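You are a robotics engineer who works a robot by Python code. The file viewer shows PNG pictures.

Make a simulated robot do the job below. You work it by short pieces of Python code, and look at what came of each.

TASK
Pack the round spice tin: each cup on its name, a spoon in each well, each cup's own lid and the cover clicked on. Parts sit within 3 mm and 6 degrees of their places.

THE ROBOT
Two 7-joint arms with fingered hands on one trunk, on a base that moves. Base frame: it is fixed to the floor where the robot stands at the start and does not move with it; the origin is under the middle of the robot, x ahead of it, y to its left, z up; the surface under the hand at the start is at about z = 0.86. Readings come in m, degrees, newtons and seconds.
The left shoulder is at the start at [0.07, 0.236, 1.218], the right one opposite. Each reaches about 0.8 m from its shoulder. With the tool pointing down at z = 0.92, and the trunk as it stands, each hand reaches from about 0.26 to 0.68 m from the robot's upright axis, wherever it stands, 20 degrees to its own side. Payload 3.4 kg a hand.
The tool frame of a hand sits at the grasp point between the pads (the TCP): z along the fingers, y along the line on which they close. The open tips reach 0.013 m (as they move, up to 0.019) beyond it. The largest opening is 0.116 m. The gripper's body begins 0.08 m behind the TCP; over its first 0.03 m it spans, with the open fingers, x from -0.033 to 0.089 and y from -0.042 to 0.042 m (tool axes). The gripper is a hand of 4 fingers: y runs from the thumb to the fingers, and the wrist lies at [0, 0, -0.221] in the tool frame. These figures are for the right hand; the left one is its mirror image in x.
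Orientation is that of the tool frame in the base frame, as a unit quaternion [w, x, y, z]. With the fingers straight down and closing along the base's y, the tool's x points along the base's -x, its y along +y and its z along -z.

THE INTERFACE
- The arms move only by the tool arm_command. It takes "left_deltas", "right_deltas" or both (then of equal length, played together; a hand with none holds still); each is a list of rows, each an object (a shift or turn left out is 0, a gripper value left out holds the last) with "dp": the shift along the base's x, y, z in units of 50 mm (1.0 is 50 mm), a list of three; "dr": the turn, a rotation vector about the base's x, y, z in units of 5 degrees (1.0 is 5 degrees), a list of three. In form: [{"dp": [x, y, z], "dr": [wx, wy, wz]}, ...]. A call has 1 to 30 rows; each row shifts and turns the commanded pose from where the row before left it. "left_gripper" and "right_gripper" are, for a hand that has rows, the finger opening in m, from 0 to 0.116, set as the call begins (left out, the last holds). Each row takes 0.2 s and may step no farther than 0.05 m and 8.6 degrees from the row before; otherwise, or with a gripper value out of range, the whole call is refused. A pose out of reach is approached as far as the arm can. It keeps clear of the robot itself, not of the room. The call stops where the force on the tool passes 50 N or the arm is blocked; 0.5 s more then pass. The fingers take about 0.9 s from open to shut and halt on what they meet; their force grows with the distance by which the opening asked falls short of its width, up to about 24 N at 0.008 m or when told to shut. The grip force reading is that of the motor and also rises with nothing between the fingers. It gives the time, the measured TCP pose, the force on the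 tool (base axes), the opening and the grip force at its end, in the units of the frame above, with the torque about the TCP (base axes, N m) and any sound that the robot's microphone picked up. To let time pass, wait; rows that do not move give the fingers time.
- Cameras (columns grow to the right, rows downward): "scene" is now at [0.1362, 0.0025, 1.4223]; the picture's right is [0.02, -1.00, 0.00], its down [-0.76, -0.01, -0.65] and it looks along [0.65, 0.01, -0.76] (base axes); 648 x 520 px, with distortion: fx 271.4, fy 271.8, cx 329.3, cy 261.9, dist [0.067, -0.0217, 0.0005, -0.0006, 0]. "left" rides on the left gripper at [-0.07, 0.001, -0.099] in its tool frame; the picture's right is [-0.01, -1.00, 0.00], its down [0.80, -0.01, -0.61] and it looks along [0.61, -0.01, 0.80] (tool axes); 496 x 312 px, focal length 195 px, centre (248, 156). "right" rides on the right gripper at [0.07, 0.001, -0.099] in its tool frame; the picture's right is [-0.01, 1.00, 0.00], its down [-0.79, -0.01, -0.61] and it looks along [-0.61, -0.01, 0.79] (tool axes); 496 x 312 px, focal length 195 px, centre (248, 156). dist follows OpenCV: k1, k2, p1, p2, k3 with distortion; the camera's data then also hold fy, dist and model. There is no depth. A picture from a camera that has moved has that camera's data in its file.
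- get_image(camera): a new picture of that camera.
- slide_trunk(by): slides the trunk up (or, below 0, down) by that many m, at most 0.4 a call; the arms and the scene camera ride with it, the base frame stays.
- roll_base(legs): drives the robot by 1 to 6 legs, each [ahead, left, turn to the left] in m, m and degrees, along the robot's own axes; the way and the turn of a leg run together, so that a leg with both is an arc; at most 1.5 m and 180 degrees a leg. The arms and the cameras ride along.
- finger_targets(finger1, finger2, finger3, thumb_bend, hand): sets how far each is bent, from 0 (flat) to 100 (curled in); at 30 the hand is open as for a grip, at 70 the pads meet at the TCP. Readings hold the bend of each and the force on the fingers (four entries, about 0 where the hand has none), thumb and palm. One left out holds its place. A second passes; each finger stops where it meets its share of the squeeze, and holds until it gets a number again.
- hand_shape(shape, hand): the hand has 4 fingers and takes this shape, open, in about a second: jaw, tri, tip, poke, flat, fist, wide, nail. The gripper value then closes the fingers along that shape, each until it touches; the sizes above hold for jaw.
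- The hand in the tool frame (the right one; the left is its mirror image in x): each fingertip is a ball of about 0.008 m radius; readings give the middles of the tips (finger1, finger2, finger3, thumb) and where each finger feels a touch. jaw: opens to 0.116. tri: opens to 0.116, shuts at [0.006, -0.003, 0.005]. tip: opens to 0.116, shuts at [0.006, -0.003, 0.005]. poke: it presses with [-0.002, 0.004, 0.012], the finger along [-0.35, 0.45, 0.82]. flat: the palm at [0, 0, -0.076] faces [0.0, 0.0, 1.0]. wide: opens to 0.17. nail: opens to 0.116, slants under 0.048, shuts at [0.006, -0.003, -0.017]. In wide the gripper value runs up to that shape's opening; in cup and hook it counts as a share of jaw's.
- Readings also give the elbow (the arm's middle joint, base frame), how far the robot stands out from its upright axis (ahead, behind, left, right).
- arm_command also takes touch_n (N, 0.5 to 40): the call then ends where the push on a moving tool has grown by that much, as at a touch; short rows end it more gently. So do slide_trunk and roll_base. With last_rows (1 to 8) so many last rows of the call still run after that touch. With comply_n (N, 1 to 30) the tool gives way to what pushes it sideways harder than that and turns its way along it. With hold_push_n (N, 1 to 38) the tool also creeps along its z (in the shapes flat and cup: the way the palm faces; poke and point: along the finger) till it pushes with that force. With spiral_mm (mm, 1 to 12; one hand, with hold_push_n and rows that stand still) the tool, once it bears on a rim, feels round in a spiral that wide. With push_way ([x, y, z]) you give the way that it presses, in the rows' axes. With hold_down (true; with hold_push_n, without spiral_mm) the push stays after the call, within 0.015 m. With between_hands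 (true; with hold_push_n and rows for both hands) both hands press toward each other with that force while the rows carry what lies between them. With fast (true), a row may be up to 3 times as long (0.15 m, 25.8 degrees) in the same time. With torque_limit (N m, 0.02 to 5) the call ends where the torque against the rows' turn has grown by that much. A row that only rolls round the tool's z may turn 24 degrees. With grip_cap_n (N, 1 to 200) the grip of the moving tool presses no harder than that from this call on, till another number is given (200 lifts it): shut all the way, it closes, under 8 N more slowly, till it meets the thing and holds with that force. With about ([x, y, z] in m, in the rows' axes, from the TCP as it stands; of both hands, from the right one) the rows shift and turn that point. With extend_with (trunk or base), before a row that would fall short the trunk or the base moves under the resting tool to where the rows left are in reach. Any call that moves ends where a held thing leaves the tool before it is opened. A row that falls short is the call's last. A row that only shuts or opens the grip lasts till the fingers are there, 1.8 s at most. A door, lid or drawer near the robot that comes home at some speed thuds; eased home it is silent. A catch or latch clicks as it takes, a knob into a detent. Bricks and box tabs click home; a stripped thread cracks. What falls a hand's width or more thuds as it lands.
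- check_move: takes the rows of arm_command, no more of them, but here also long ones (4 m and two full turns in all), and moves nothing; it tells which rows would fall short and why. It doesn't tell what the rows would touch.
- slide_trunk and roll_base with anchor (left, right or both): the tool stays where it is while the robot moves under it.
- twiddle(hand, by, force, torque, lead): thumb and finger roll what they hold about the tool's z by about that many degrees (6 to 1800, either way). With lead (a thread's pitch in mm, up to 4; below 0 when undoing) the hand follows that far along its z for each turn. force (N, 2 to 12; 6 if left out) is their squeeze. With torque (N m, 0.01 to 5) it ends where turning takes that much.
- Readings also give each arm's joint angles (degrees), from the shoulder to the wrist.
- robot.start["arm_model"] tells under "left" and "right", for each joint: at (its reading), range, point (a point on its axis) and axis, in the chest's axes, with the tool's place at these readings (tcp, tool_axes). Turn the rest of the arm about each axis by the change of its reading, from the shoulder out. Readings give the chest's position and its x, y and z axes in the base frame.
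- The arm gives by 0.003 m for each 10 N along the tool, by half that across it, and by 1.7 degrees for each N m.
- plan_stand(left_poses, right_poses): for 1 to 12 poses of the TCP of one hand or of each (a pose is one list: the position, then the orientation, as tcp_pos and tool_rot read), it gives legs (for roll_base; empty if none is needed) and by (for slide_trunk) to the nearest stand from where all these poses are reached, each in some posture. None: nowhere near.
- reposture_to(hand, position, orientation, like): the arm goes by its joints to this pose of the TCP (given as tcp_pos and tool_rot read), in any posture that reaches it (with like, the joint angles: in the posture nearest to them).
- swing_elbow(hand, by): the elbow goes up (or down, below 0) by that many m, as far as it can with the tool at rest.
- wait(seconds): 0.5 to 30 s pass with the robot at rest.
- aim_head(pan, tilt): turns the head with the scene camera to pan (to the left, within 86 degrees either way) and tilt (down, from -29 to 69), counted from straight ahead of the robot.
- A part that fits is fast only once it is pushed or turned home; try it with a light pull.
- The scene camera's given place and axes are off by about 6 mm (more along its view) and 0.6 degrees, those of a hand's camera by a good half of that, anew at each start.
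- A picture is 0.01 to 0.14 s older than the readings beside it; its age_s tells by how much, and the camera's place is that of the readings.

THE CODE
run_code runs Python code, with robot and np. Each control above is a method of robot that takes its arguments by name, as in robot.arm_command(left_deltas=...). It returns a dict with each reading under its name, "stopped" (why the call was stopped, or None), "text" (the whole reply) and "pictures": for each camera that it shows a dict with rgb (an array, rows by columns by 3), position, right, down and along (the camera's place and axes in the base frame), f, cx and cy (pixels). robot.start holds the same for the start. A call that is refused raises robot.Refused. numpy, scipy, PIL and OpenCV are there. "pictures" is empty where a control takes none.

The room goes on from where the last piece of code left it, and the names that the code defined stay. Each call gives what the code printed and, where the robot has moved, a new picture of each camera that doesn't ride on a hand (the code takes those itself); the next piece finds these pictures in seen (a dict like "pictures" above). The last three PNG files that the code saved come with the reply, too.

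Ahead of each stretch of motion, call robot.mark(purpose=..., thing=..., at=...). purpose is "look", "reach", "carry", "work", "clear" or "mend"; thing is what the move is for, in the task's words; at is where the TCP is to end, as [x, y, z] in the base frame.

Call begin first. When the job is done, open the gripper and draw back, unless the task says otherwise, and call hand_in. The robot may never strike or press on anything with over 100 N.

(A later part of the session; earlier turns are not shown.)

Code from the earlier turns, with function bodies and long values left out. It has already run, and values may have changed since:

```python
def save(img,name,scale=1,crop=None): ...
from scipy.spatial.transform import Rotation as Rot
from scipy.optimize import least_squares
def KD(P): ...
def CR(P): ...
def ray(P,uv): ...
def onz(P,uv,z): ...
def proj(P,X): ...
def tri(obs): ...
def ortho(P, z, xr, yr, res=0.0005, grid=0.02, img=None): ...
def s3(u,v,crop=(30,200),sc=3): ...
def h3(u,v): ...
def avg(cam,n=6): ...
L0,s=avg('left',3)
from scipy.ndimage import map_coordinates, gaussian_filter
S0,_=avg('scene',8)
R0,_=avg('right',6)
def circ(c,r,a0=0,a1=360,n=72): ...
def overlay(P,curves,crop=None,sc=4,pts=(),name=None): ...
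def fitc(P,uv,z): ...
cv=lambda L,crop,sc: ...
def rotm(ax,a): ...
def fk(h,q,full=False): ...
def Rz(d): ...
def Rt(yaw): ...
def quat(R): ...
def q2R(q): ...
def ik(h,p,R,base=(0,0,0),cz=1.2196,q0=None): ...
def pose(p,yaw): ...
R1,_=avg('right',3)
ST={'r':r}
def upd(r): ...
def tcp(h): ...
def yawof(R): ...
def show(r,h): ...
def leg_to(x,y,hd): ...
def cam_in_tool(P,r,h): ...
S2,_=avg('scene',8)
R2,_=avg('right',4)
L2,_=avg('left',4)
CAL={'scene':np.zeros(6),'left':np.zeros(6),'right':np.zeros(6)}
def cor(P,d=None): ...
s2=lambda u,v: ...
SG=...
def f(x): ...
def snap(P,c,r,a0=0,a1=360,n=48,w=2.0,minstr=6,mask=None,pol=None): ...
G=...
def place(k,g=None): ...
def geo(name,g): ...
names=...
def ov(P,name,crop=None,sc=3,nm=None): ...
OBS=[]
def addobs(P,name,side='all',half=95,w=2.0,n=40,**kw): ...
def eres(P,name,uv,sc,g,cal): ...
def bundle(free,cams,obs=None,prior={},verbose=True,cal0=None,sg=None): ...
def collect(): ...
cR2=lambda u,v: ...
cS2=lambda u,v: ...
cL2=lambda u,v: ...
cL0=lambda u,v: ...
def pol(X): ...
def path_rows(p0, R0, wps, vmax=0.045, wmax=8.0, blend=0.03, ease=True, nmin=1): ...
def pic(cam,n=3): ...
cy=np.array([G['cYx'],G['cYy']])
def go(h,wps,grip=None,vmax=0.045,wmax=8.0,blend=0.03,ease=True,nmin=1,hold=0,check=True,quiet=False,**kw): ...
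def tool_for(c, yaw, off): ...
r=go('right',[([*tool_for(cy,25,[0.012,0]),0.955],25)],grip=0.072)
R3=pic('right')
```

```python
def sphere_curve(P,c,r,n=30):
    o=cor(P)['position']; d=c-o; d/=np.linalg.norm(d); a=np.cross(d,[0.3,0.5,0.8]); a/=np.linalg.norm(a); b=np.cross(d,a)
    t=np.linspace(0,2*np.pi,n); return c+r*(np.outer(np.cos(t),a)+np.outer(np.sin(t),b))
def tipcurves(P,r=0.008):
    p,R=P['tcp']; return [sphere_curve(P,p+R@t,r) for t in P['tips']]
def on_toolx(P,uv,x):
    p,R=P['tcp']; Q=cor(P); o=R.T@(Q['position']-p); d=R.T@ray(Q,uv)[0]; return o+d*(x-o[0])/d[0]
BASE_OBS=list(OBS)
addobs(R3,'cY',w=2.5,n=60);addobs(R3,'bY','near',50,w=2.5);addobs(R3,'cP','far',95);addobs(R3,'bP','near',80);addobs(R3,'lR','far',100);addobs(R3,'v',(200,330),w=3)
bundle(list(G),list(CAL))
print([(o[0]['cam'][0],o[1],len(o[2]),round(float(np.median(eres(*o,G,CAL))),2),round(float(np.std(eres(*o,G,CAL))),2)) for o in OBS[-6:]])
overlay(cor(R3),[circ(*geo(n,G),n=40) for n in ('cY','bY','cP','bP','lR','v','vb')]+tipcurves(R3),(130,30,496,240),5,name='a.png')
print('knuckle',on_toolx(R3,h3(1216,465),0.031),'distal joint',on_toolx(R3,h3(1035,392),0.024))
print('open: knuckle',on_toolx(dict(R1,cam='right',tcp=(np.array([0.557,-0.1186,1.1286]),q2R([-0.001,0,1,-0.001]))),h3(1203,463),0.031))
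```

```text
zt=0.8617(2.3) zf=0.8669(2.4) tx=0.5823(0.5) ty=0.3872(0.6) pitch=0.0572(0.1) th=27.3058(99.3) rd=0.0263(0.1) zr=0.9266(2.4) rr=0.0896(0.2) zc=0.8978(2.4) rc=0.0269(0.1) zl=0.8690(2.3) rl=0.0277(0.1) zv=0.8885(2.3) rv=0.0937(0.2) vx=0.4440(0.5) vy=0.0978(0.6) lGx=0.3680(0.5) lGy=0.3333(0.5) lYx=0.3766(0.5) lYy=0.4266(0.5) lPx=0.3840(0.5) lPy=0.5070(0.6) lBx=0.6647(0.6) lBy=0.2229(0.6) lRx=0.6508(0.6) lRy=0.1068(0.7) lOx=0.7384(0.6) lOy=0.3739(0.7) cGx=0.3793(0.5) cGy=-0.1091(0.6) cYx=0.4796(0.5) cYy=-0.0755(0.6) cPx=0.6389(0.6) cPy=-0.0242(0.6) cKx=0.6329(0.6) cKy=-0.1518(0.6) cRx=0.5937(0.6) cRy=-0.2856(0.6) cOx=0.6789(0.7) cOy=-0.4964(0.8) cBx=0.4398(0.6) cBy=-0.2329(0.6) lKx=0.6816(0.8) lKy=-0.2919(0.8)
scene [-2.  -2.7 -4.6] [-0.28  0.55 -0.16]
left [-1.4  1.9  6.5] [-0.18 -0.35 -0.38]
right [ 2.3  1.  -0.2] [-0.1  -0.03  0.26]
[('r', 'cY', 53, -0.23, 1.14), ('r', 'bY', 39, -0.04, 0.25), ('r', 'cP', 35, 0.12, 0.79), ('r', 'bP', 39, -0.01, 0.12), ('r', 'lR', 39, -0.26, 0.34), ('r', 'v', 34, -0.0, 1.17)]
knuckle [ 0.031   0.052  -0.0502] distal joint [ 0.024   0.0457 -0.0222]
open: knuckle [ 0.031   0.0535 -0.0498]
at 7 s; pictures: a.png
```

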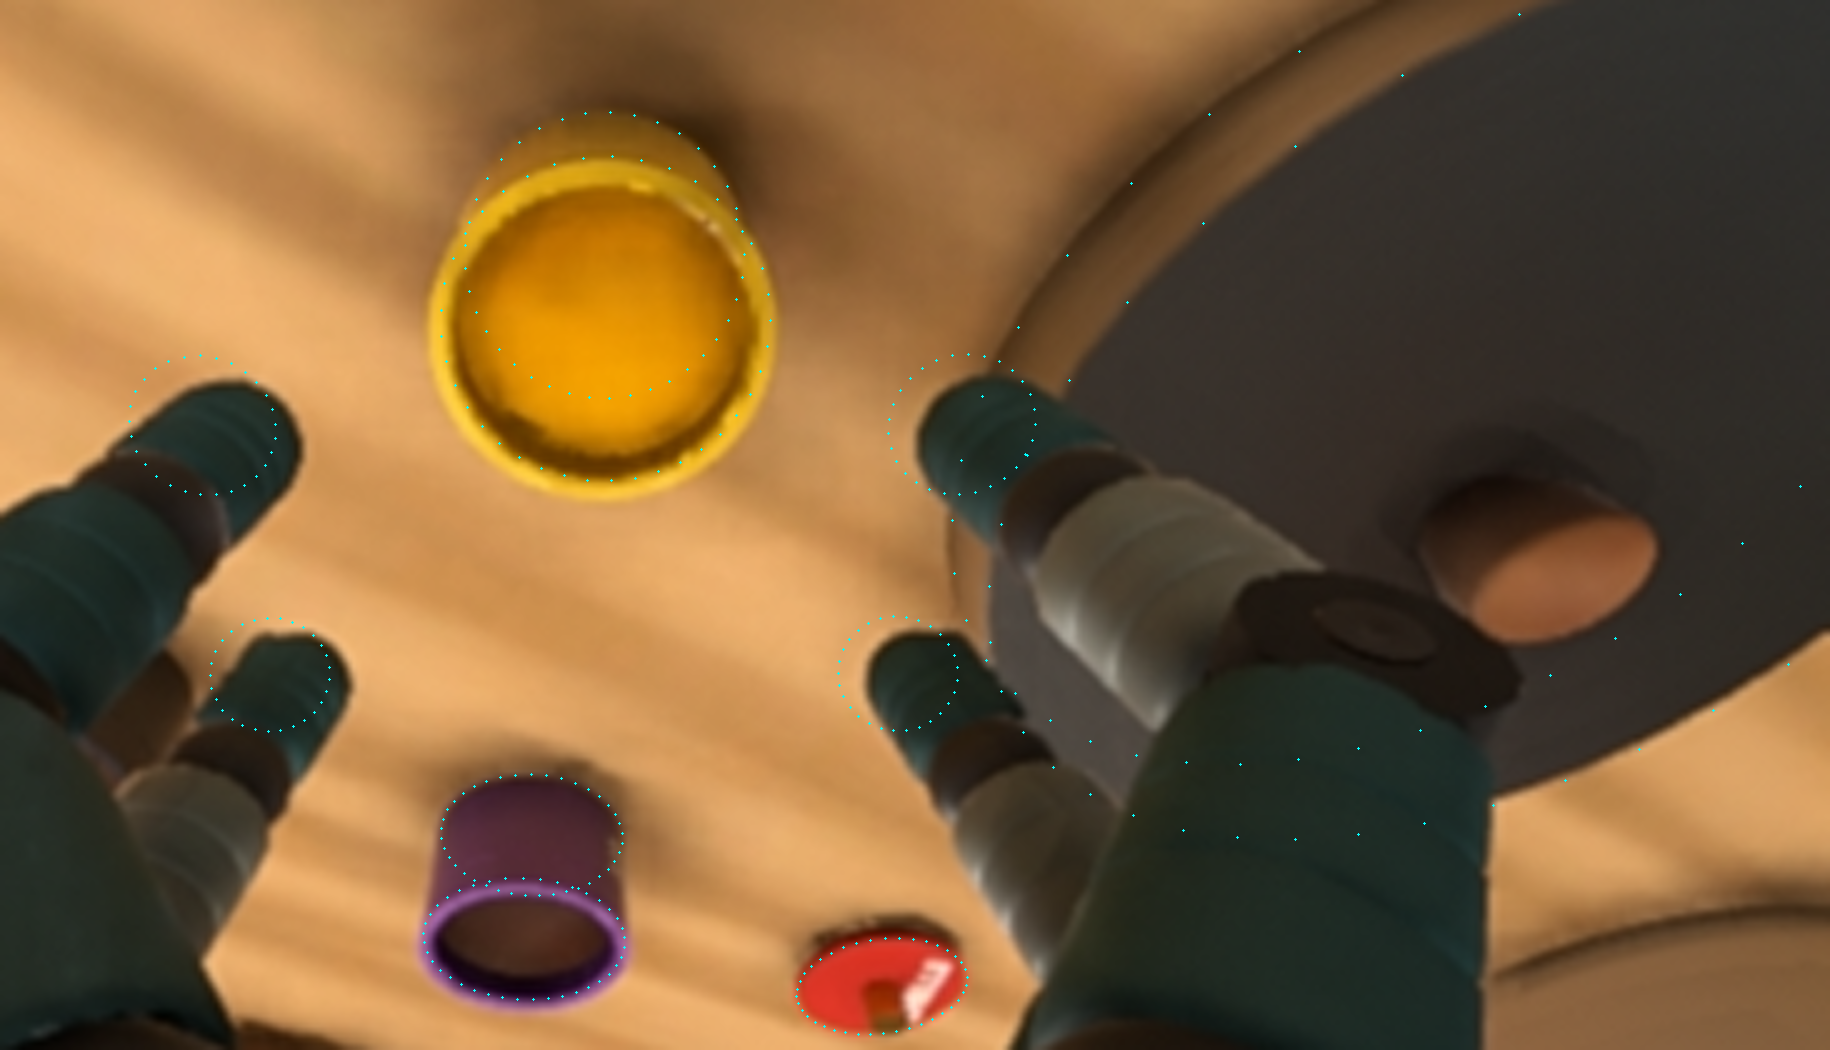

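```python
def edge1(img,p,n_,t_,w,minstr=6,pol=None,mode='max',frac=0.4):
    ss=np.arange(-w-0.5,w+0.51,0.125); prof=0
    for o in (-0.6,0,0.6):
        pts=p+o*t_+ss[:,None]*n_
        prof=prof+np.stack([map_coordinates(img[...,j],[pts[:,1],pts[:,0]],order=1) for j in range(3)],1)/3
    dd=prof[8:]-prof[:-8]
    g=np.linalg.norm(dd,axis=1) if pol is None else dd@np.array(pol)/np.linalg.norm(pol)
    if g.max()<minstr: return None
    if mode=='max': i=np.argmax(g)
    else:
        pk=[i for i in range(1,len(g)-1) if g[i]>=g[max(0,i-5):i+6].max() and g[i]>max(minstr,frac*g.max())]
        if not pk: return None
        i=pk[-1] if mode=='outer' else pk[0]
    if i==0 or i==len(g)-1: return None
    ww=np.clip(g-0.8*g[i],0,None); lo=i;hi=i
    while lo>0 and ww[lo-1]>0 and i-lo<10: lo-=1
    while hi<len(g)-1 and ww[hi+1]>0 and hi-i<10: hi+=1
    return p+(ss[4:-4][lo:hi+1]*ww[lo:hi+1]).sum()/ww[lo:hi+1].sum()*n_
def snap(P,c,r,a0=0,a1=360,n=48,w=2.0,minstr=6,mask=None,pol=None,mode='max',frac=0.4):
    Q=cor(P); img=P['rgb'].astype(float); H,W=img.shape[:2]; c=np.array(c,float)
    X=circ(c,r,a0,a1,n+1)[:-1] if a1-a0==360 else circ(c,r,a0,a1,n)
    X2=X.copy(); X2[:,:2]+=(X[:,:2]-c[:2])/r*0.001
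    T=np.c_[-(X[:,1]-c[1]),X[:,0]-c[0],0*X[:,0]]/r*0.001
    uv=proj(Q,X); t=proj(Q,X+T)-uv; t/=np.linalg.norm(t,axis=1)[:,None]+1e-12; nn=np.c_[t[:,1],-t[:,0]]
    d=((proj(Q,X2)-uv)*nn).sum(1); nn*=np.sign(d)[:,None]; sc=abs(d)*1000
    out=[];S=[]
    for p,n_,t_,k in zip(uv,nn,t,sc):
        if not(w+2<p[0]<W-w-3 and w+2<p[1]<H-w-3): continue
        if mask is not None and mask[int(p[1]),int(p[0])]: continue
        e=edge1(img,p,n_,t_,w,minstr,pol,mode,frac)
        if e is not None: out.append(e);S.append(k)
    return np.array(out).reshape(-1,2),np.array(S)
def tipobs(P,i,w=8,half=75):
    p,R=P['tcp']; Q=cor(P); t=P['tips'][i]; c=p+R@t
    up=p+R@(t+np.array([0,0.1*np.sign(t[1]),-1])*0.02)
    uc=proj(Q,c)[0]; d=uc-proj(Q,up)[0]; a=np.arctan2(d[1],d[0]); img=P['rgb'].astype(float)
    cu=proj(Q,sphere_curve(P,c,G.get('rb',0.0078),90)); out=[]
    for q in cu:
        n_=(q-uc)/np.linalg.norm(q-uc)
        if n_@d/np.linalg.norm(d)<np.cos(np.radians(half)): continue
        e=edge1(img,q,n_,np.array([-n_[1],n_[0]]),w,15,pol=(1,0.3,0))
        if e is not None: out.append(e)
    if len(out)>5: OBS.append((P,'T%d'%i,np.array(out),None))
def eres(P,name,uv,sc,g,cal):
    Q=cor(P,cal[P['cam']])
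    if name[0]=='T':
        p,R=P['tcp']; t=P['tips'][int(name[1])].copy(); t[2]+=g['dzb']; c=p+R@t-Q['position']; d=ray(Q,uv)
        return (np.linalg.norm(np.cross(d,c),axis=1)-g['rb'])/np.linalg.norm(c)*195*0.4
    c,r=geo(name,g); X=onz(Q,uv,c[2]).reshape(-1,3)
    return (np.linalg.norm(X[:,:2]-c[:2],axis=1)-r)*sc
def resid(n=None): print([(o[0]['cam'][0],o[1],len(o[2]),round(float(np.median(eres(*o,G,CAL))),2),round(float(np.std(eres(*o,G,CAL))),2)) for o in (OBS[-n:] if n else OBS)])
G['rb']=0.0078;G['dzb']=0.0;G['rcb']=0.0269
_geo0=geo
def geo(name,g):
    c,r=_geo0(name,g)
    return (c,g['rcb']) if name[0]=='b' else (c,r)
R0['tcp']=(np.array(robot.start['right_tcp_pos']),q2R(robot.start['right_tool_rot']));R0['tips']=np.array(robot.start['right_fingertips'])
L0['tcp']=(np.array(robot.start['left_tcp_pos']),q2R(robot.start['left_tool_rot']));L0['tips']=np.array(robot.start['left_fingertips'])
def collect():
    OBS.clear()
    for P,L in ((S0,'OK'),(S2,'OKG'),(R2,'YKOBPRG'),(L0,'BP')):
        for k in L: addobs(P,'d'+k,w=1.5)
    for P,L in ((S0,'YBPRGKO'),(S2,'YBPRG'),(R2,'BRO'),(L0,'YPG'),(R0,'BO'),(L2,'P')):
        for k in L: addobs(P,'l'+k,'far',110,w=1.5)
    for P,L in ((S0,'YBPRGKO'),(S2,'YP'),(L0,'G'),(R0,'RKPOY')):
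        for k in L: addobs(P,'c'+k,'far',90,w=1.8,mode='outer',frac=0.25); addobs(P,'b'+k,'near',80,w=1.5)
    for P in (S0,S2,R2,L0): addobs(P,'rim','far',95,w=1.5,n=60)
    for P in (S0,S2,L2): addobs(P,'tb','near',80,w=2,n=50)
    for P in (S0,S2,L0): addobs(P,'v','far',90,w=2,n=60)
    addobs(R3,'cY','far',100,w=5,n=60,pol=(0,-0.3,1));addobs(R3,'bY','near',50,w=2.5);addobs(R3,'cP','far',95,w=3,mode='outer',frac=0.25);addobs(R3,'bP','near',80);addobs(R3,'lR','far',100)
    for i in (1,2,3): tipobs(R3,i)
    for i in (0,3): tipobs(R0,i)
    tipobs(L0,0);tipobs(L0,1);tipobs(L0,2)
PRI={'dzb':(0,0.001),'rb':(0.008,0.0005)}
for it in range(3):
    collect(); bundle(list(G),list(CAL),prior=PRI,verbose=it==2)
resid(14)
overlay(cor(R3),[circ(*geo(n,G),n=40) for n in ('cY','bY','cP','bP','lR','v','vb')]+tipcurves(R3),(130,30,496,240),5,name='a.png')
overlay(cor(L0),[circ(*geo(n,G),n=40) for n in names]+tipcurves(L0),(80,0,496,200),4,name='b.png')
```

```text
zt=0.8633(1.1) zf=0.8682(1.1) tx=0.5839(0.3) ty=0.3838(0.2) pitch=0.0569(0.1) th=27.2059(96.2) rd=0.0262(0.1) zr=0.9277(1.1) rr=0.0892(0.2) zc=0.8994(1.1) rc=0.0268(0.1) zl=0.8697(1.1) rl=0.0277(0.1) zv=0.8887(1.2) rv=0.0941(0.3) vx=0.4452(0.4) vy=0.0946(0.3) lGx=0.3697(0.3) lGy=0.3307(0.3) lYx=0.3785(0.3) lYy=0.4242(0.3) lPx=0.3862(0.3) lPy=0.5046(0.3) lBx=0.6659(0.4) lBy=0.2195(0.3) lRx=0.6520(0.4) lRy=0.1034(0.3) lOx=0.7400(0.5) lOy=0.3705(0.4) cGx=0.3797(0.4) cGy=-0.1122(0.3) cYx=0.4802(0.3) cYy=-0.0788(0.2) cPx=0.6394(0.4) cPy=-0.0279(0.3) cKx=0.6331(0.4) cKy=-0.1555(0.3) cRx=0.5935(0.4) cRy=-0.2891(0.3) cOx=0.6783(0.5) cOy=-0.5001(0.5) cBx=0.4400(0.4) cBy=-0.2363(0.3) lKx=0.6816(0.7) lKy=-0.2959(0.5) rb=0.0075(0.2) dzb=-0.0001(0.9) rcb=0.0274(0.1)
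scene [ 0.3 -5.1 -5.2] [-0.17  0.44 -0.27]
left [1.1 0.2 4.3] [-0.07 -0.34 -0.51]
right [-1.  -1.8 -1.3] [0.41 0.05 0.21]
[('s', 'v', 60, 0.01, 0.12), ('l', 'v', 53, 0.0, 0.57), ('r', 'cY', 60, 0.63, 0.84), ('r', 'bY', 40, 0.03, 0.58), ('r', 'cP', 40, 0.2, 0.63), ('r', 'bP', 40, 0.02, 0.13), ('r', 'lR', 38, -0.07, 0.4), ('r', 'T1', 37, 0.05, 0.26), ('r', 'T2', 37, -0.03, 0.27), ('r', 'T3', 36, -0.09, 0.07), ('r', 'T0', 35, -1.01, 0.33), ('r', 'T3', 30, 0.89, 0.57), ('l', 'T0', 34, 0.09, 0.05), ('l', 'T2', 34, 0.01, 0.82)]
at 7 s; pictures: a.png, b.png
```

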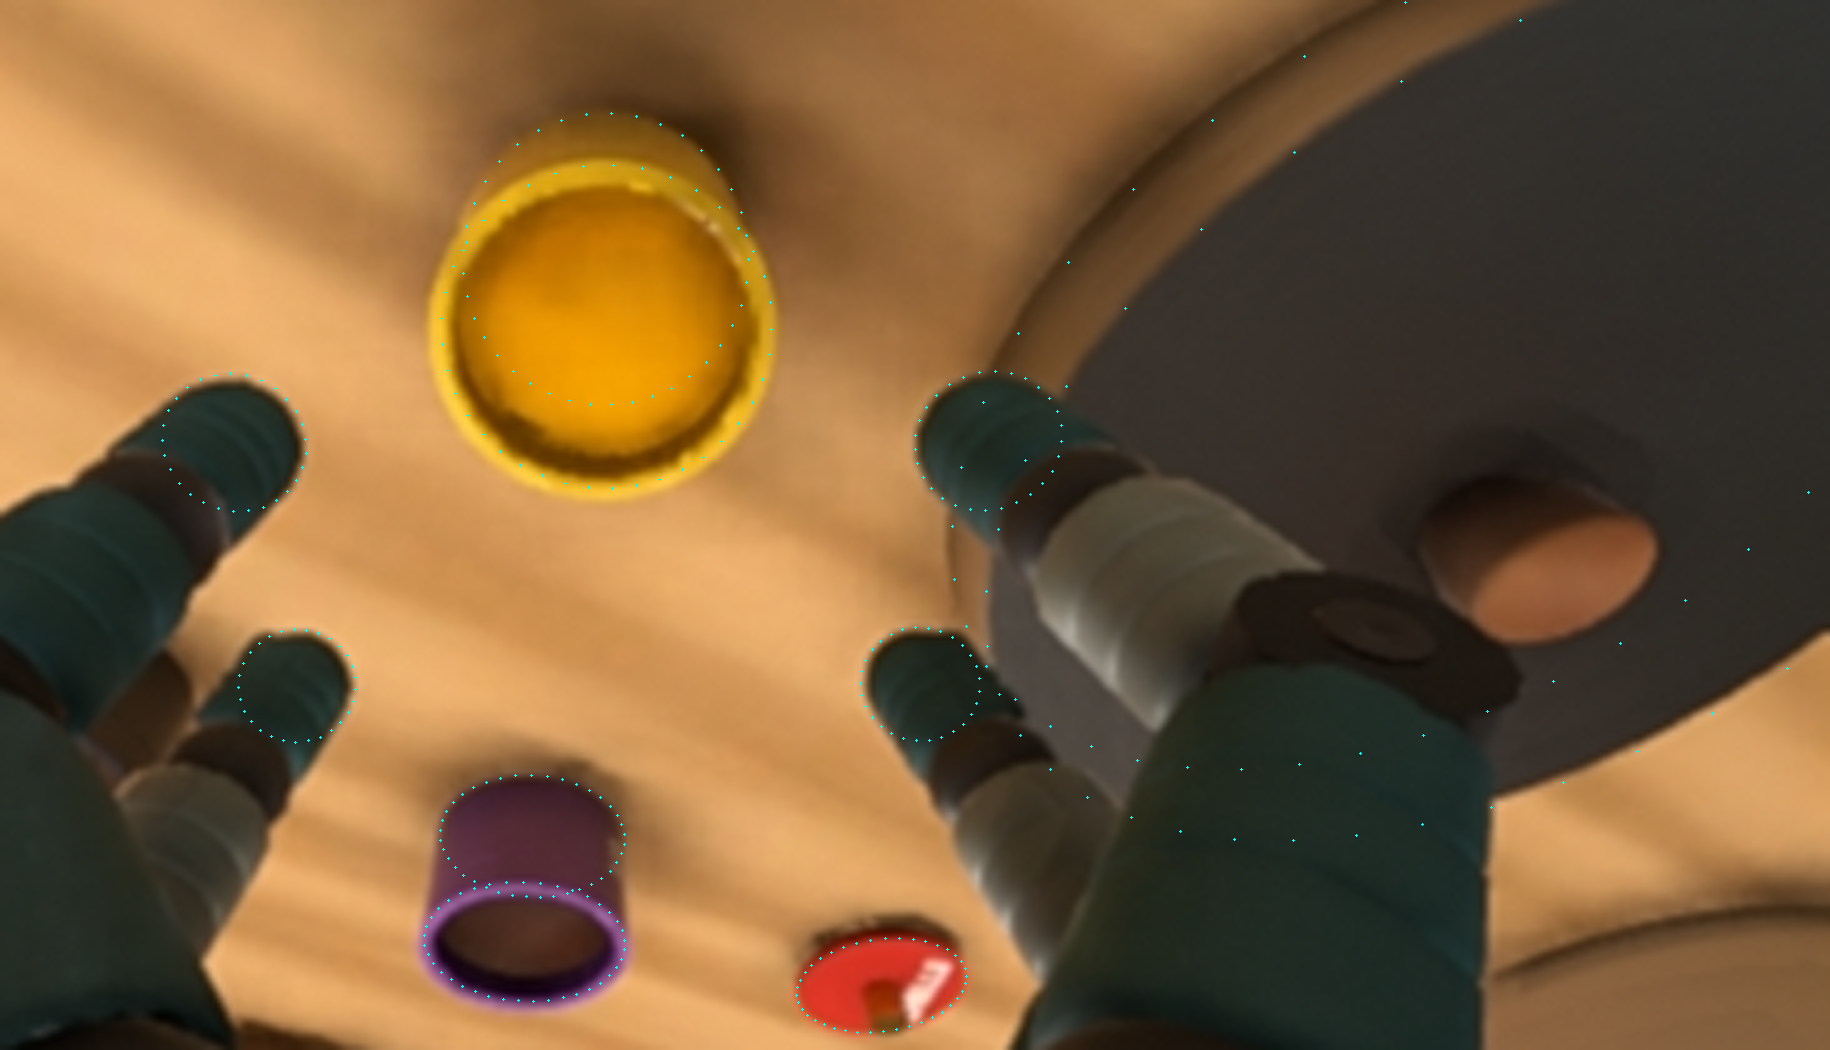

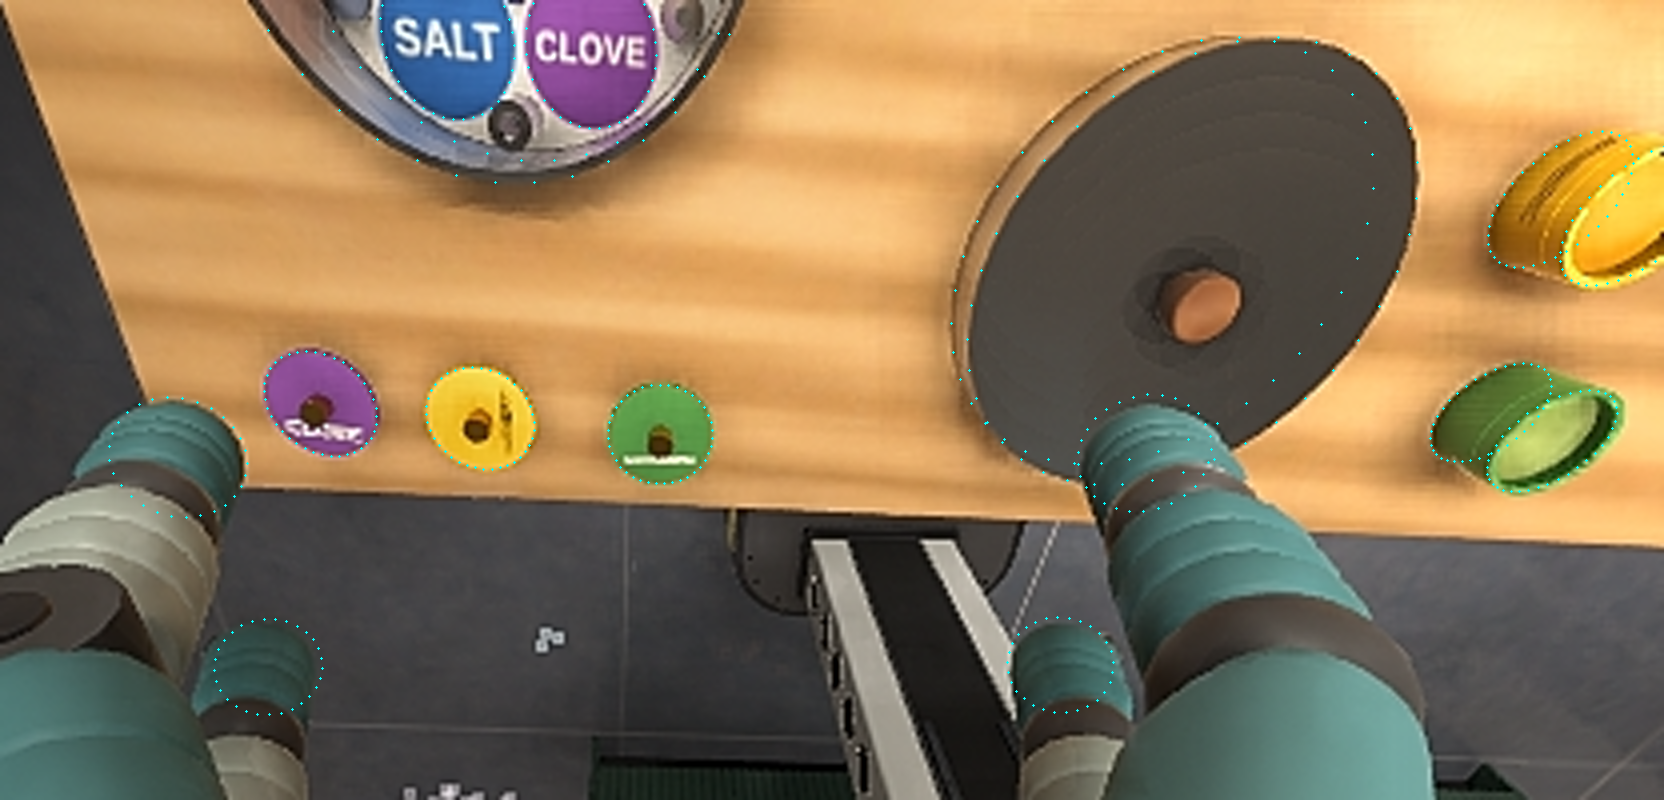

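```python
G['rc']=0.028
_geo1=geo
def geo(name,g):
    if name[0]=='C': return np.array([g['c'+name[1]+'x'],g['c'+name[1]+'y'],g['zc']]),g['rC']
    return _geo1(name,g)
G['rC']=0.028;G['rc']=0.0268
OBS[:]=[o for o in OBS if not(o[0] is R3 and o[1][0]=='c')]
addobs(R3,'CY','far',110,w=2,n=70,pol=(0,-0.6,1));addobs(R3,'CY','near',40,w=2,n=20,pol=(-1,-1,0));addobs(R3,'CP','far',95,w=2,pol=(1,1,-1))
bundle(list(G),list(CAL),prior=PRI);resid(3)
cy=np.array([G['cYx'],G['cYy']])
p=[*tool_for(cy,25,[0.019,0]),G['zc']+0.0005]
robot.mark(purpose='reach',thing='turmeric cup',at=p)
r=go('right',[([p[0],p[1],0.925],25),(p,25)],vmax=0.025)
R4=pic('right')
overlay(cor(R4),[circ(*geo(n,G),n=40) for n in ('CY','bY','CP','bP','lR')]+tipcurves(R4),(110,40,400,240),5,name='a.png')
```

```text
zt=0.8632(1.1) zf=0.8682(1.1) tx=0.5841(0.3) ty=0.3837(0.2) pitch=0.0569(0.1) th=27.1935(95.9) rd=0.0262(0.1) zr=0.9277(1.2) rr=0.0892(0.2) zc=0.9005(1.1) rc=0.0258(0.1) zl=0.8695(1.1) rl=0.0277(0.1) zv=0.8885(1.2) rv=0.0941(0.3) vx=0.4455(0.3) vy=0.0944(0.3) lGx=0.3700(0.3) lGy=0.3306(0.3) lYx=0.3788(0.3) lYy=0.4241(0.3) lPx=0.3864(0.3) lPy=0.5045(0.3) lBx=0.6661(0.3) lBy=0.2194(0.3) lRx=0.6522(0.4) lRy=0.1034(0.3) lOx=0.7402(0.4) lOy=0.3703(0.4) cGx=0.3802(0.3) cGy=-0.1125(0.3) cYx=0.4808(0.3) cYy=-0.0792(0.2) cPx=0.6398(0.4) cPy=-0.0279(0.3) cKx=0.6334(0.4) cKy=-0.1557(0.3) cRx=0.5937(0.4) cRy=-0.2894(0.3) cOx=0.6784(0.5) cOy=-0.5004(0.5) cBx=0.4404(0.4) cBy=-0.2366(0.3) lKx=0.6817(0.7) lKy=-0.2961(0.5) rb=0.0075(0.2) dzb=-0.0001(0.9) rcb=0.0275(0.1) rC=0.0279(0.1)
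scene [ 0.7 -5.6 -5. ] [-0.14  0.45 -0.27]
left [1.  0.3 4.3] [-0.12 -0.36 -0.51]
right [-0.9 -1.8 -1.1] [0.42 0.07 0.22]
[('r', 'CY', 70, 0.04, 0.23), ('r', 'CY', 20, -0.02, 0.62), ('r', 'CP', 40, 0.12, 0.15)]
t 8.6 stopped None | tcp [ 0.4974 -0.0685  0.9032] yaw 25.1 z [-0.01  -0.002 -1.   ] F [0.5, -0.7, -0.4] M [0.0, 0.02, 0.03] open 0.0725 grip 0.0
   tips [[0.0191, 0.0442, 0.0048], [-0.0187, 0.0439, 0.0052], [-0.0189, -0.0442, 0.0052], [0.019, -0.0443, 0.0051]] bend [45.0, 45.0, 45.0, 45.0] ff [0.0, 0.0, 0.1, 0.0, 0.0, 0.0] q [71.4, 111.3, -94.0, 124.8, -96.8, 69.2, 101.1] base [0.069, 0.2561, 21.8]
   >> right joints allow a turn about the tool's z of: [70.0, -270.0]
at 9 s; pictures: scene, a.png
```

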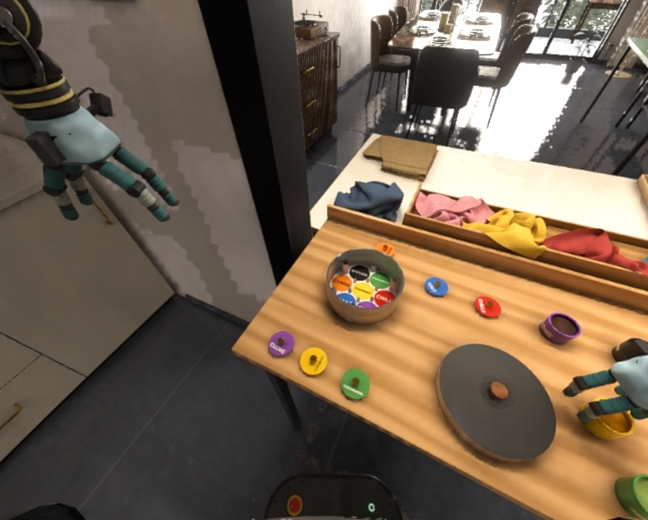

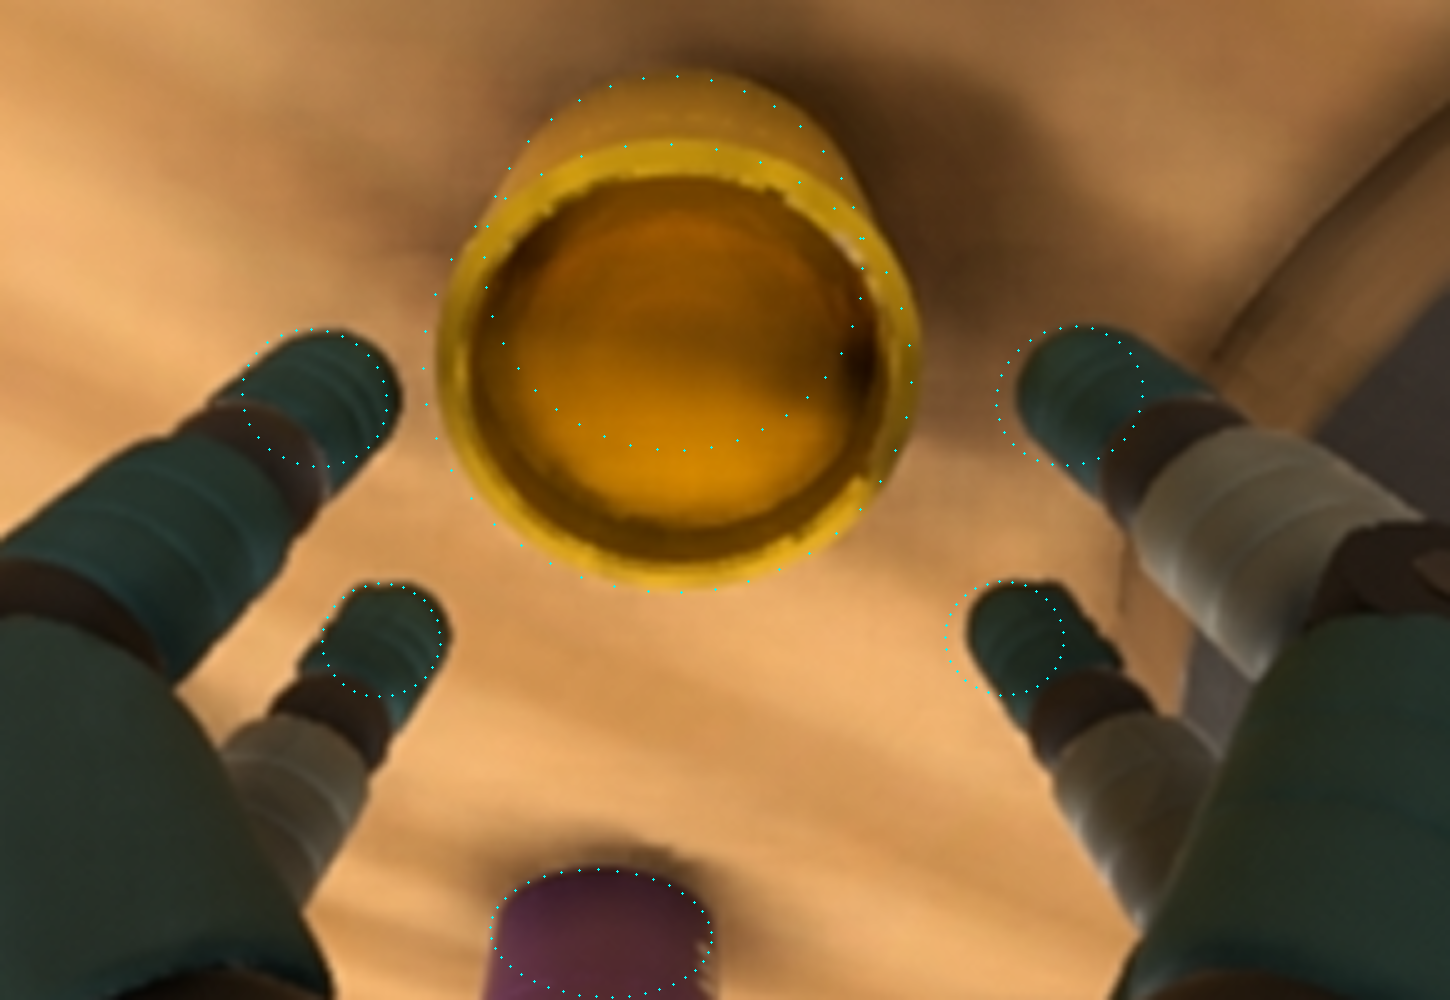

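```python
g=robot.get_image(camera='right'); print(g['text']); print(g.keys())
for P in (R0,R3,R4):
    p,R=P['tcp']; print(R.T@(P['position']-p),(CR(P)@R).ravel())
c=robot.check_move(right_deltas=[{'dp':[0,0,0]}]);print(c['text'])
```

```text
taken
dict_keys(['stopped', 'text', 'taken', 'pictures'])
[ 0.0695  0.0025 -0.0992] [-0.0092  1.      0.0005 -0.7939 -0.007  -0.608  -0.608  -0.006   0.7939]
[ 0.0692 -0.0002 -0.0997] [-0.0082  1.      0.0027 -0.7963 -0.0049 -0.6049 -0.6049 -0.0071  0.7963]
[ 0.07    0.002  -0.0991] [-0.0085  1.      0.0025 -0.7948 -0.0052 -0.6069 -0.6069 -0.0071  0.7948]
every row is in reach
right fingertips at the last pose, as now bent (base frame): [[0.461, -0.038, 0.897], [0.495, -0.022, 0.897], [0.533, -0.102, 0.897], [0.498, -0.118, 0.897]]
at 9 s; pictures: scene
```

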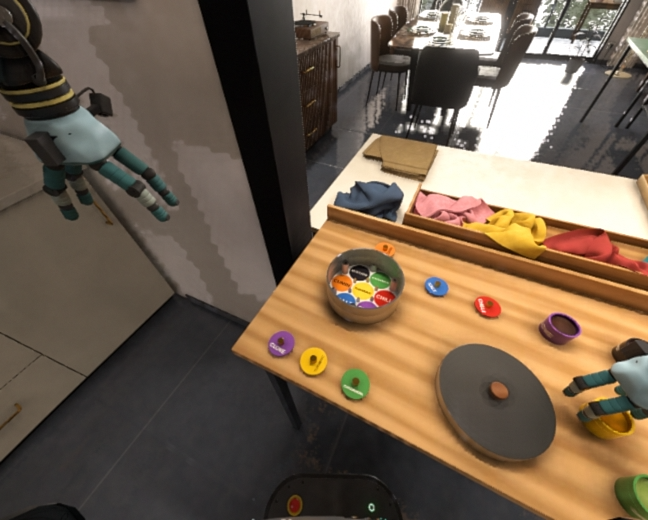

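```python
MOUNT={'right':(np.array([0.07,0.001,-0.099]),np.array([[-0.0086,1,0.0019],[-0.795,-0.0057,-0.6066],[-0.6066,-0.0067,0.795]]))}
p,R=L0['tcp']; print(CR(L0)@R, R.T@(L0['position']-p))
MOUNT['left']=(np.array([-0.07,0.001,-0.099]),CR(L0)@R)
def camtcp(P):
    t,M=MOUNT[P['cam']]; u,s_,vt=np.linalg.svd(M); M=u@vt
    R=CR(P).T@M; return np.array(P['position'])-R@t,R
for P in (R0,R3,R4,L0): P['tcp_read']=P.get('tcp_read',P['tcp']); P['tcp']=camtcp(P); print(P['tcp'][0]-P['tcp_read'][0])
def pic(cam,n=3):
    P,_=avg(cam,n); P['cam']=cam
    if cam!='scene': P['tcp_read']=tcp(cam); P['tcp']=camtcp(P); P['tips']=np.array(ST['r'][cam+'_fingertips'])
    return P
addobs(R4,'CY','far',110,w=4,n=70,pol=(0,-0.6,1));addobs(R4,'CY','near',45,w=3,n=25,pol=(-1,-1,0));addobs(R4,'bY','near',45,w=3);addobs(R4,'bP','near',80,w=3)
for i in range(4): tipobs(R4,i)
bundle(list(G),list(CAL),prior=PRI);resid(17)
def cmdpos(h):
    ests=[]
    for o in np.linspace(0,0.001,5,endpoint=False):
        c=robot.check_move(**{h+'_deltas':[{'dp':[o/0.05]*3}]})
        k=[k for k in c if 'fingertips' in k][0]; ests.append(np.array(c[k])-o)
    return np.mean(ests,0)
T=cmdpos('right'); print(T,T.mean(0))
cy=np.array([G['cYx'],G['cYy']]); p,R=R4['tcp']; print('cup in tool',R.T@(np.r_[cy,G['zc']]-p))
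```

```text
[[-0.0093 -1.      0.001 ]
 [ 0.7954 -0.008  -0.606 ]
 [ 0.606  -0.0049  0.7954]] [-0.0682  0.0009 -0.0984]
[0.0007 0.0016 0.0003]
[ 0.001  -0.0009  0.0005]
[-0.0004  0.0009  0.0001]
[-0.0018 -0.0001 -0.0006]
zt=0.8634(1.0) zf=0.8683(1.1) tx=0.5838(0.2) ty=0.3833(0.2) pitch=0.0570(0.1) th=27.1993(95.8) rd=0.0262(0.1) zr=0.9279(1.1) rr=0.0893(0.2) zc=0.9008(1.0) rc=0.0256(0.1) zl=0.8699(1.0) rl=0.0277(0.1) zv=0.8887(1.1) rv=0.0941(0.3) vx=0.4452(0.3) vy=0.0941(0.2) lGx=0.3697(0.3) lGy=0.3303(0.2) lYx=0.3785(0.3) lYy=0.4236(0.3) lPx=0.3861(0.3) lPy=0.5040(0.3) lBx=0.6657(0.3) lBy=0.2192(0.3) lRx=0.6521(0.3) lRy=0.1029(0.3) lOx=0.7398(0.4) lOy=0.3700(0.4) cGx=0.3799(0.3) cGy=-0.1128(0.3) cYx=0.4807(0.2) cYy=-0.0792(0.1) cPx=0.6396(0.3) cPy=-0.0283(0.2) cKx=0.6331(0.3) cKy=-0.1561(0.3) cRx=0.5935(0.3) cRy=-0.2897(0.3) cOx=0.6779(0.4) cOy=-0.5000(0.4) cBx=0.4401(0.4) cBy=-0.2368(0.3) lKx=0.6812(0.7) lKy=-0.2962(0.5) rb=0.0077(0.2) dzb=-0.0003(0.9) rcb=0.0275(0.1) rC=0.0278(0.1)
scene [ 1.  -5.1 -5.2] [-0.17  0.45 -0.29]
left [1.2 1.8 5.2] [-0.3  -0.38 -0.52]
right [-2.3 -0.6 -1.1] [ 0.2  -0.06  0.16]
[('r', 'T2', 37, 0.05, 0.2), ('r', 'T3', 36, 0.01, 0.12), ('r', 'T0', 35, -0.05, 0.12), ('r', 'T3', 30, -0.04, 0.15), ('l', 'T0', 34, 0.03, 0.1), ('l', 'T2', 34, -0.19, 0.83), ('r', 'CY', 70, 0.56, 1.04), ('r', 'CY', 20, -0.38, 0.71), ('r', 'CP', 40, 0.11, 0.26), ('r', 'CY', 70, -0.02, 0.2), ('r', 'CY', 22, 0.04, 0.77), ('r', 'bY', 40, 0.44, 0.81), ('r', 'bP', 40, 0.34, 0.41), ('r', 'T0', 37, 0.04, 0.04), ('r', 'T1', 37, -0.03, 0.29), ('r', 'T2', 37, 0.1, 0.22), ('r', 'T3', 36, 0.01, 0.11)]
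[[ 0.461  -0.0384  0.8972]
 [ 0.4954 -0.0222  0.897 ]
 [ 0.5326 -0.102   0.897 ]
 [ 0.4982 -0.118   0.8972]] [ 0.4968 -0.0701  0.8971]
cup in tool [ 0.0196 -0.0036  0.0027]
at 9 s; pictures: scene
```

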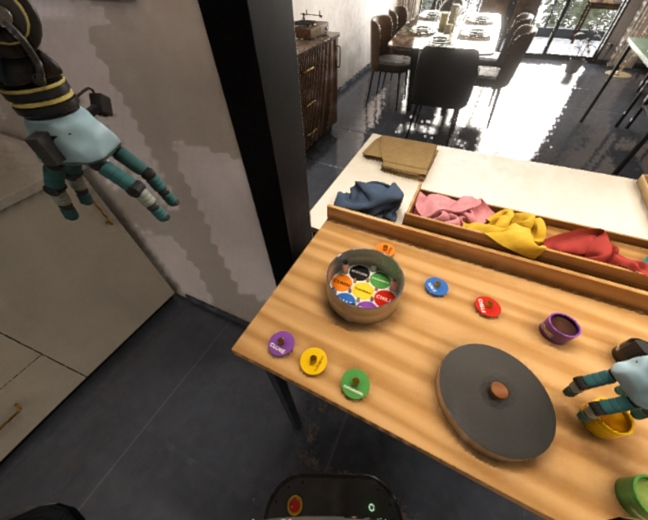

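```python
CMD={'right':[np.array([0.4968,-0.0701,0.9021]),Rt(25)@R3['tcp_read'][1].T@Rt(25)]}
def sync(h):
    T=cmdpos(h); tips=np.array(ST['r'][h+'_fingertips']); R=CMD[h][1] if h in CMD else tcp(h)[1]
    p=T.mean(0)-R@tips.mean(0); old=CMD.get(h,[p])[0]; CMD[h]=[p,R]; return p-old
def play(h,rows,grip=None,check=True,quiet=False,**kw):
    assert len(rows)<=30,len(rows)
    if check:
        c=robot.check_move(**{h+'_deltas':rows})
        if 'every row is in reach' not in c['text']: raise RuntimeError(c['text'])
        if check=='only': print(len(rows),c['text']); return
    a={h+'_deltas':rows}
    if grip is not None: a[h+'_gripper']=grip
    r=upd(robot.arm_command(**a,**kw))
    p,R=CMD[h]
    for w in rows:
        p=p+0.05*np.array(w.get('dp',[0,0,0])); R=Rot.from_rotvec(np.radians(5*np.array(w.get('dr',[0,0,0.])))).as_matrix()@R
    CMD[h]=[p,R]
    if r['stopped'] or any(k in kw for k in ('touch_n','hold_push_n','comply_n')):
        d=sync(h)
        if not quiet: print('resync',d)
    if not quiet: show(r,h); print('   cmd',CMD[h][0],'err mm',((tcp(h)[0]-CMD[h][0])*1000).round(1))
    return r
def go(h,wps,grip=None,vmax=0.045,wmax=8.0,blend=0.03,ease=True,nmin=1,hold=0,**kw):
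    p0,R0_=CMD[h]; ST['yaw']=ST.get('yaw'+h,yawof(R0_))
    rows,end=path_rows(p0,R0_,wps,vmax,wmax,blend,ease,nmin)
    rows+=[{'dp':[0,0,0]}]*hold
    r=play(h,rows,grip,**kw)
    if r is not None: ST['yaw'+h]=end[3]
    return r
def squeeze(h,grip,n=1,**kw): return play(h,[{'dp':[0,0,0]}]*n,grip,check=False,**kw)
d=R4['tcp'][1]@np.array([0.0006,-0.0036,0.0015])
r=go('right',[(CMD['right'][0]+d,25)])
r=squeeze('right',0.047,grip_cap_n=10)
R5=pic('right')
overlay(cor(R5),[circ(*geo(n,G),n=40) for n in ('CY','bY','CP','bP','lR')]+tipcurves(R5),(110,40,400,240),5,name='a.png')
```

```text
t 9.3 stopped None | tcp [ 0.4974 -0.0711  0.9012] yaw 25.2 z [-0.002 -0.    -1.   ] F [0.1, 0.1, -0.1] M [0.03, 0.01, 0.02] open 0.0725 grip 0.0
   tips [[0.0191, 0.0442, 0.0048], [-0.0187, 0.0439, 0.0052], [-0.0189, -0.0442, 0.0052], [0.019, -0.0443, 0.0051]] bend [45.0, 45.0, 45.0, 45.0] ff [0.1, 0.0, 0.0, 0.0, 0.1, 0.1] q [71.3, 111.7, -94.2, 124.3, -96.7, 68.4, 100.2] base [0.069, 0.2561, 21.8]
   >> right joints allow a turn about the tool's z of: [70.0, -270.0]
   cmd [ 0.4978 -0.0736  0.9006] err mm [-0.4  2.5  0.6]
t 10.8 stopped None | tcp [ 0.4975 -0.0713  0.9011] yaw 25.2 z [-0.002 -0.    -1.   ] F [0.5, 0.2, -0.2] M [-0.01, -0.01, 0.0] open 0.0467 grip 1.2
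   tips [[0.019, 0.0333, 0.0043], [-0.0187, 0.0253, 0.0042], [-0.0194, -0.0249, 0.0033], [0.0192, -0.0338, 0.0054]] bend [52.0, 58.0, 58.0, 52.0] ff [4.3, 0.0, 0.0, 0.1, 4.3, 0.0] q [71.3, 111.7, -94.2, 124.3, -96.7, 68.4, 100.2] base [0.069, 0.2561, 21.8]
   >> left_mean force: [0.15, -0.09, 0.08]
   >> right_mean force: [-0.05, 0.06, 0.06]
   >> right_touch: [[0.0204, 0.0279, 0.0049], -, -, [0.0177, -0.0281, 0.0044]]
   >> right joints allow a turn about the tool's z of: [70.0, -270.0]
   cmd [ 0.4978 -0.0736  0.9006] err mm [-0.3  2.3  0.5]
at 11 s; pictures: scene, a.png
```

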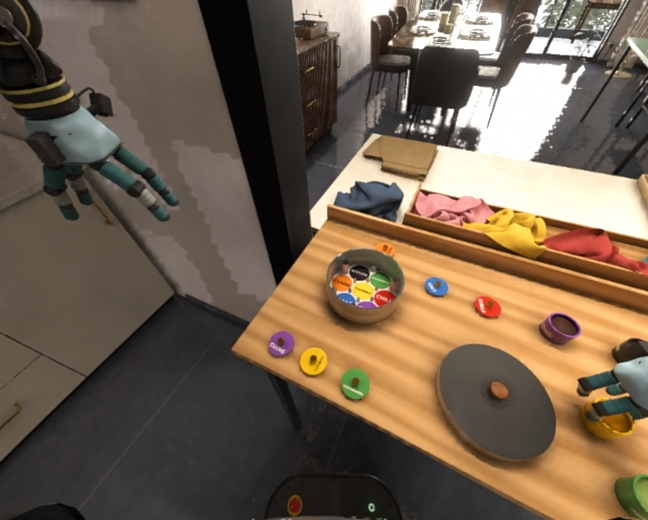

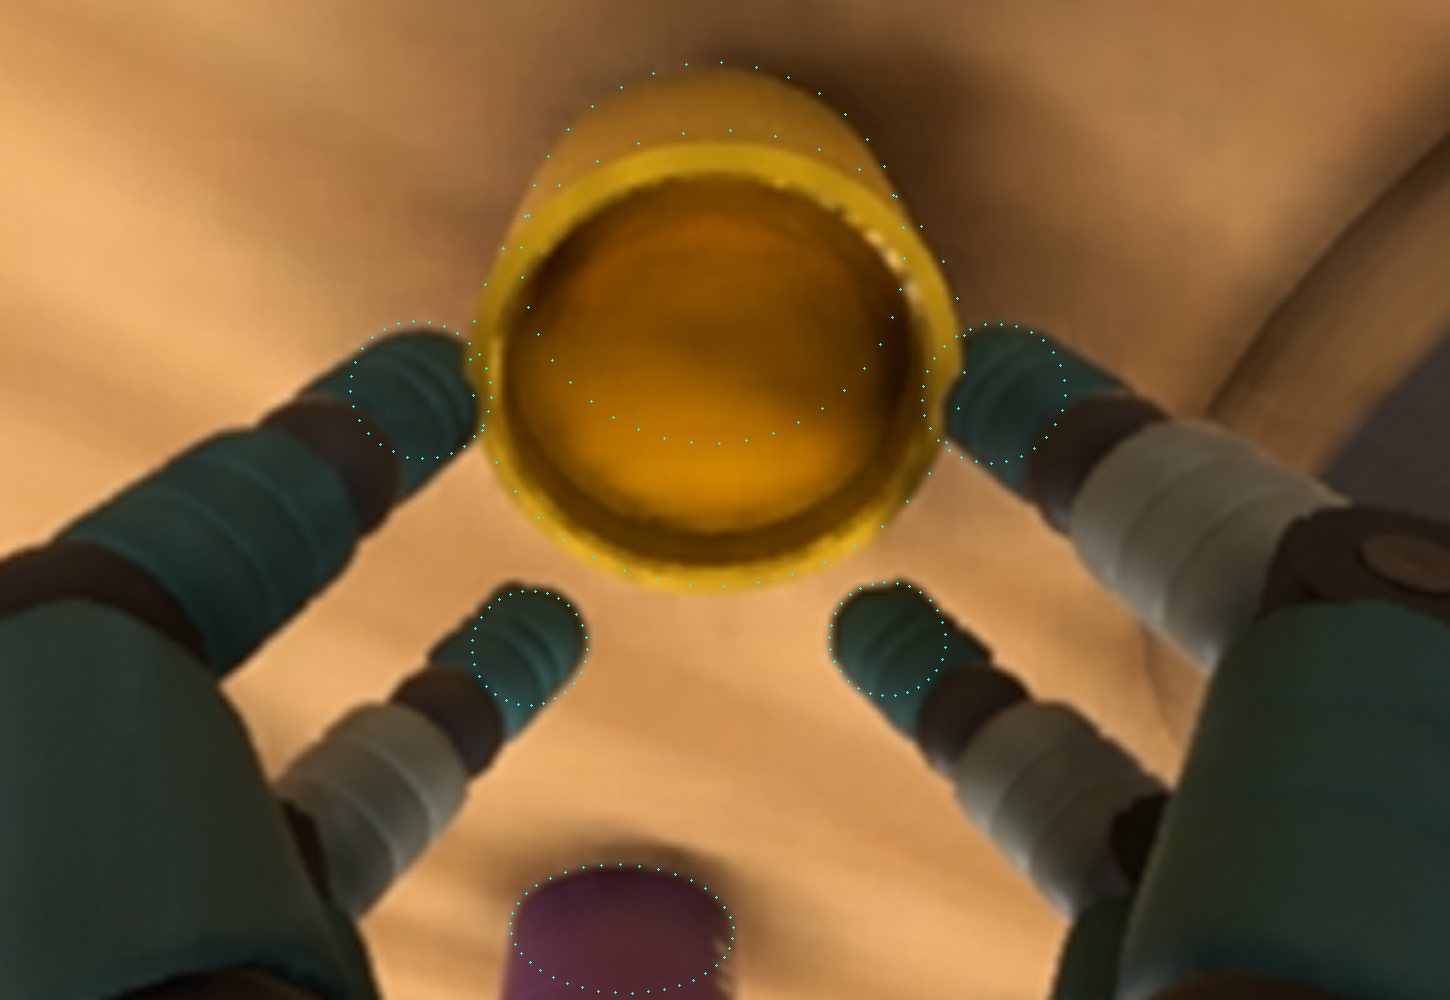

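```python
def fit_rim_tool(P,x0=(0.019,0,0.0005),col=None,r=None,fixz=None,arcs=((-62,62),(120,240)),show_=True):
    # rim circle of a cup in the tool frame (level in the world); arcs are about the direction to the camera
    p,R=P['tcp']; c=p+R@np.array(x0); r=r or G['rC']; Q=cor(P)
    a=np.degrees(np.arctan2(*(Q['position']-c)[[1,0]]))
    for w in (4,2):
        uv=[];sc=[]
        for (a0,a1),po in zip(arcs,col):
            u_,s_=snap(P,c,r,a+a0,a+a1,40,w,pol=po); uv.append(u_);sc.append(s_)
        uv=np.vstack(uv);sc=np.concatenate(sc)
        def f(x):
            X=onz(Q,uv,x[2]); e=(np.linalg.norm(X[:,:2]-x[:2],axis=1)-r)*sc
            return np.r_[e,(x[2]-fixz[0])/fixz[1]*0.3*3] if fixz else e
        s=least_squares(f,c,loss='cauchy',f_scale=0.3,x_scale=0.001); c=s.x
    if show_: print('rim world',c,'tool',R.T@(c-p),'med|e| %.2f'%np.median(abs(s.fun)),len(uv))
    return c
c5=fit_rim_tool(R5,col=((-1,-1,0),(0,-0.6,1)))
p0=CMD['right'][0]; pt=tool_for(place('Y'),25,[0.019,0])
robot.mark(purpose='carry',thing='turmeric cup',at=[*pt,0.906])
r=go('right',[([p0[0],p0[1],0.99],25),([*pt,0.99],25),([*pt,0.931],25)],vmax=0.04,blend=0.045)
R6=pic('right')
c6=fit_rim_tool(R6,col=((-1,-1,0),(0,-0.6,1)))
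overlay(cor(R6),[circ(*geo(n,G),n=40) for n in names[:7]+['rim']]+[circ(c6,G['rC'],n=40),circ(c6-[0,0,0.0374],0.0275,n=40)],(40,0,460,260),4,name='a.png')
```

```text
rim world [ 0.4819 -0.0792  0.901 ] tool [0.0196 0.0005 0.0014] med|e| 0.08 76
t 15.7 stopped None | tcp [0.603  0.3939 0.9297] yaw 25.2 z [-0.002 -0.002 -1.   ] F [0.7, 0.2, -0.5] M [0.02, 0.01, 0.0] open 0.0473 grip 0.7
   tips [[0.019, 0.0333, 0.0043], [-0.0185, 0.0291, 0.0055], [-0.019, -0.0276, 0.0048], [0.0192, -0.0338, 0.0054]] bend [52.0, 56.0, 56.0, 53.0] ff [2.6, 0.0, 0.0, 0.0, 2.5, 0.0] q [80.4, 17.3, -86.9, 69.2, -98.7, 86.9, 138.5] base [0.069, 0.2561, 21.8]
   >> right_touch: [[0.0202, 0.0282, 0.005], -, -, [0.0184, -0.0272, 0.0052]]
   >> right joints allow a turn about the tool's z of: [30.0, -310.0]
   cmd [0.601  0.3913 0.931 ] err mm [ 2.   2.6 -1.3]
rim world [0.5846 0.3855 0.93  ] tool [ 0.0199  0.0004 -0.0002] med|e| 0.19 80
at 16 s; pictures: scene, a.png
```

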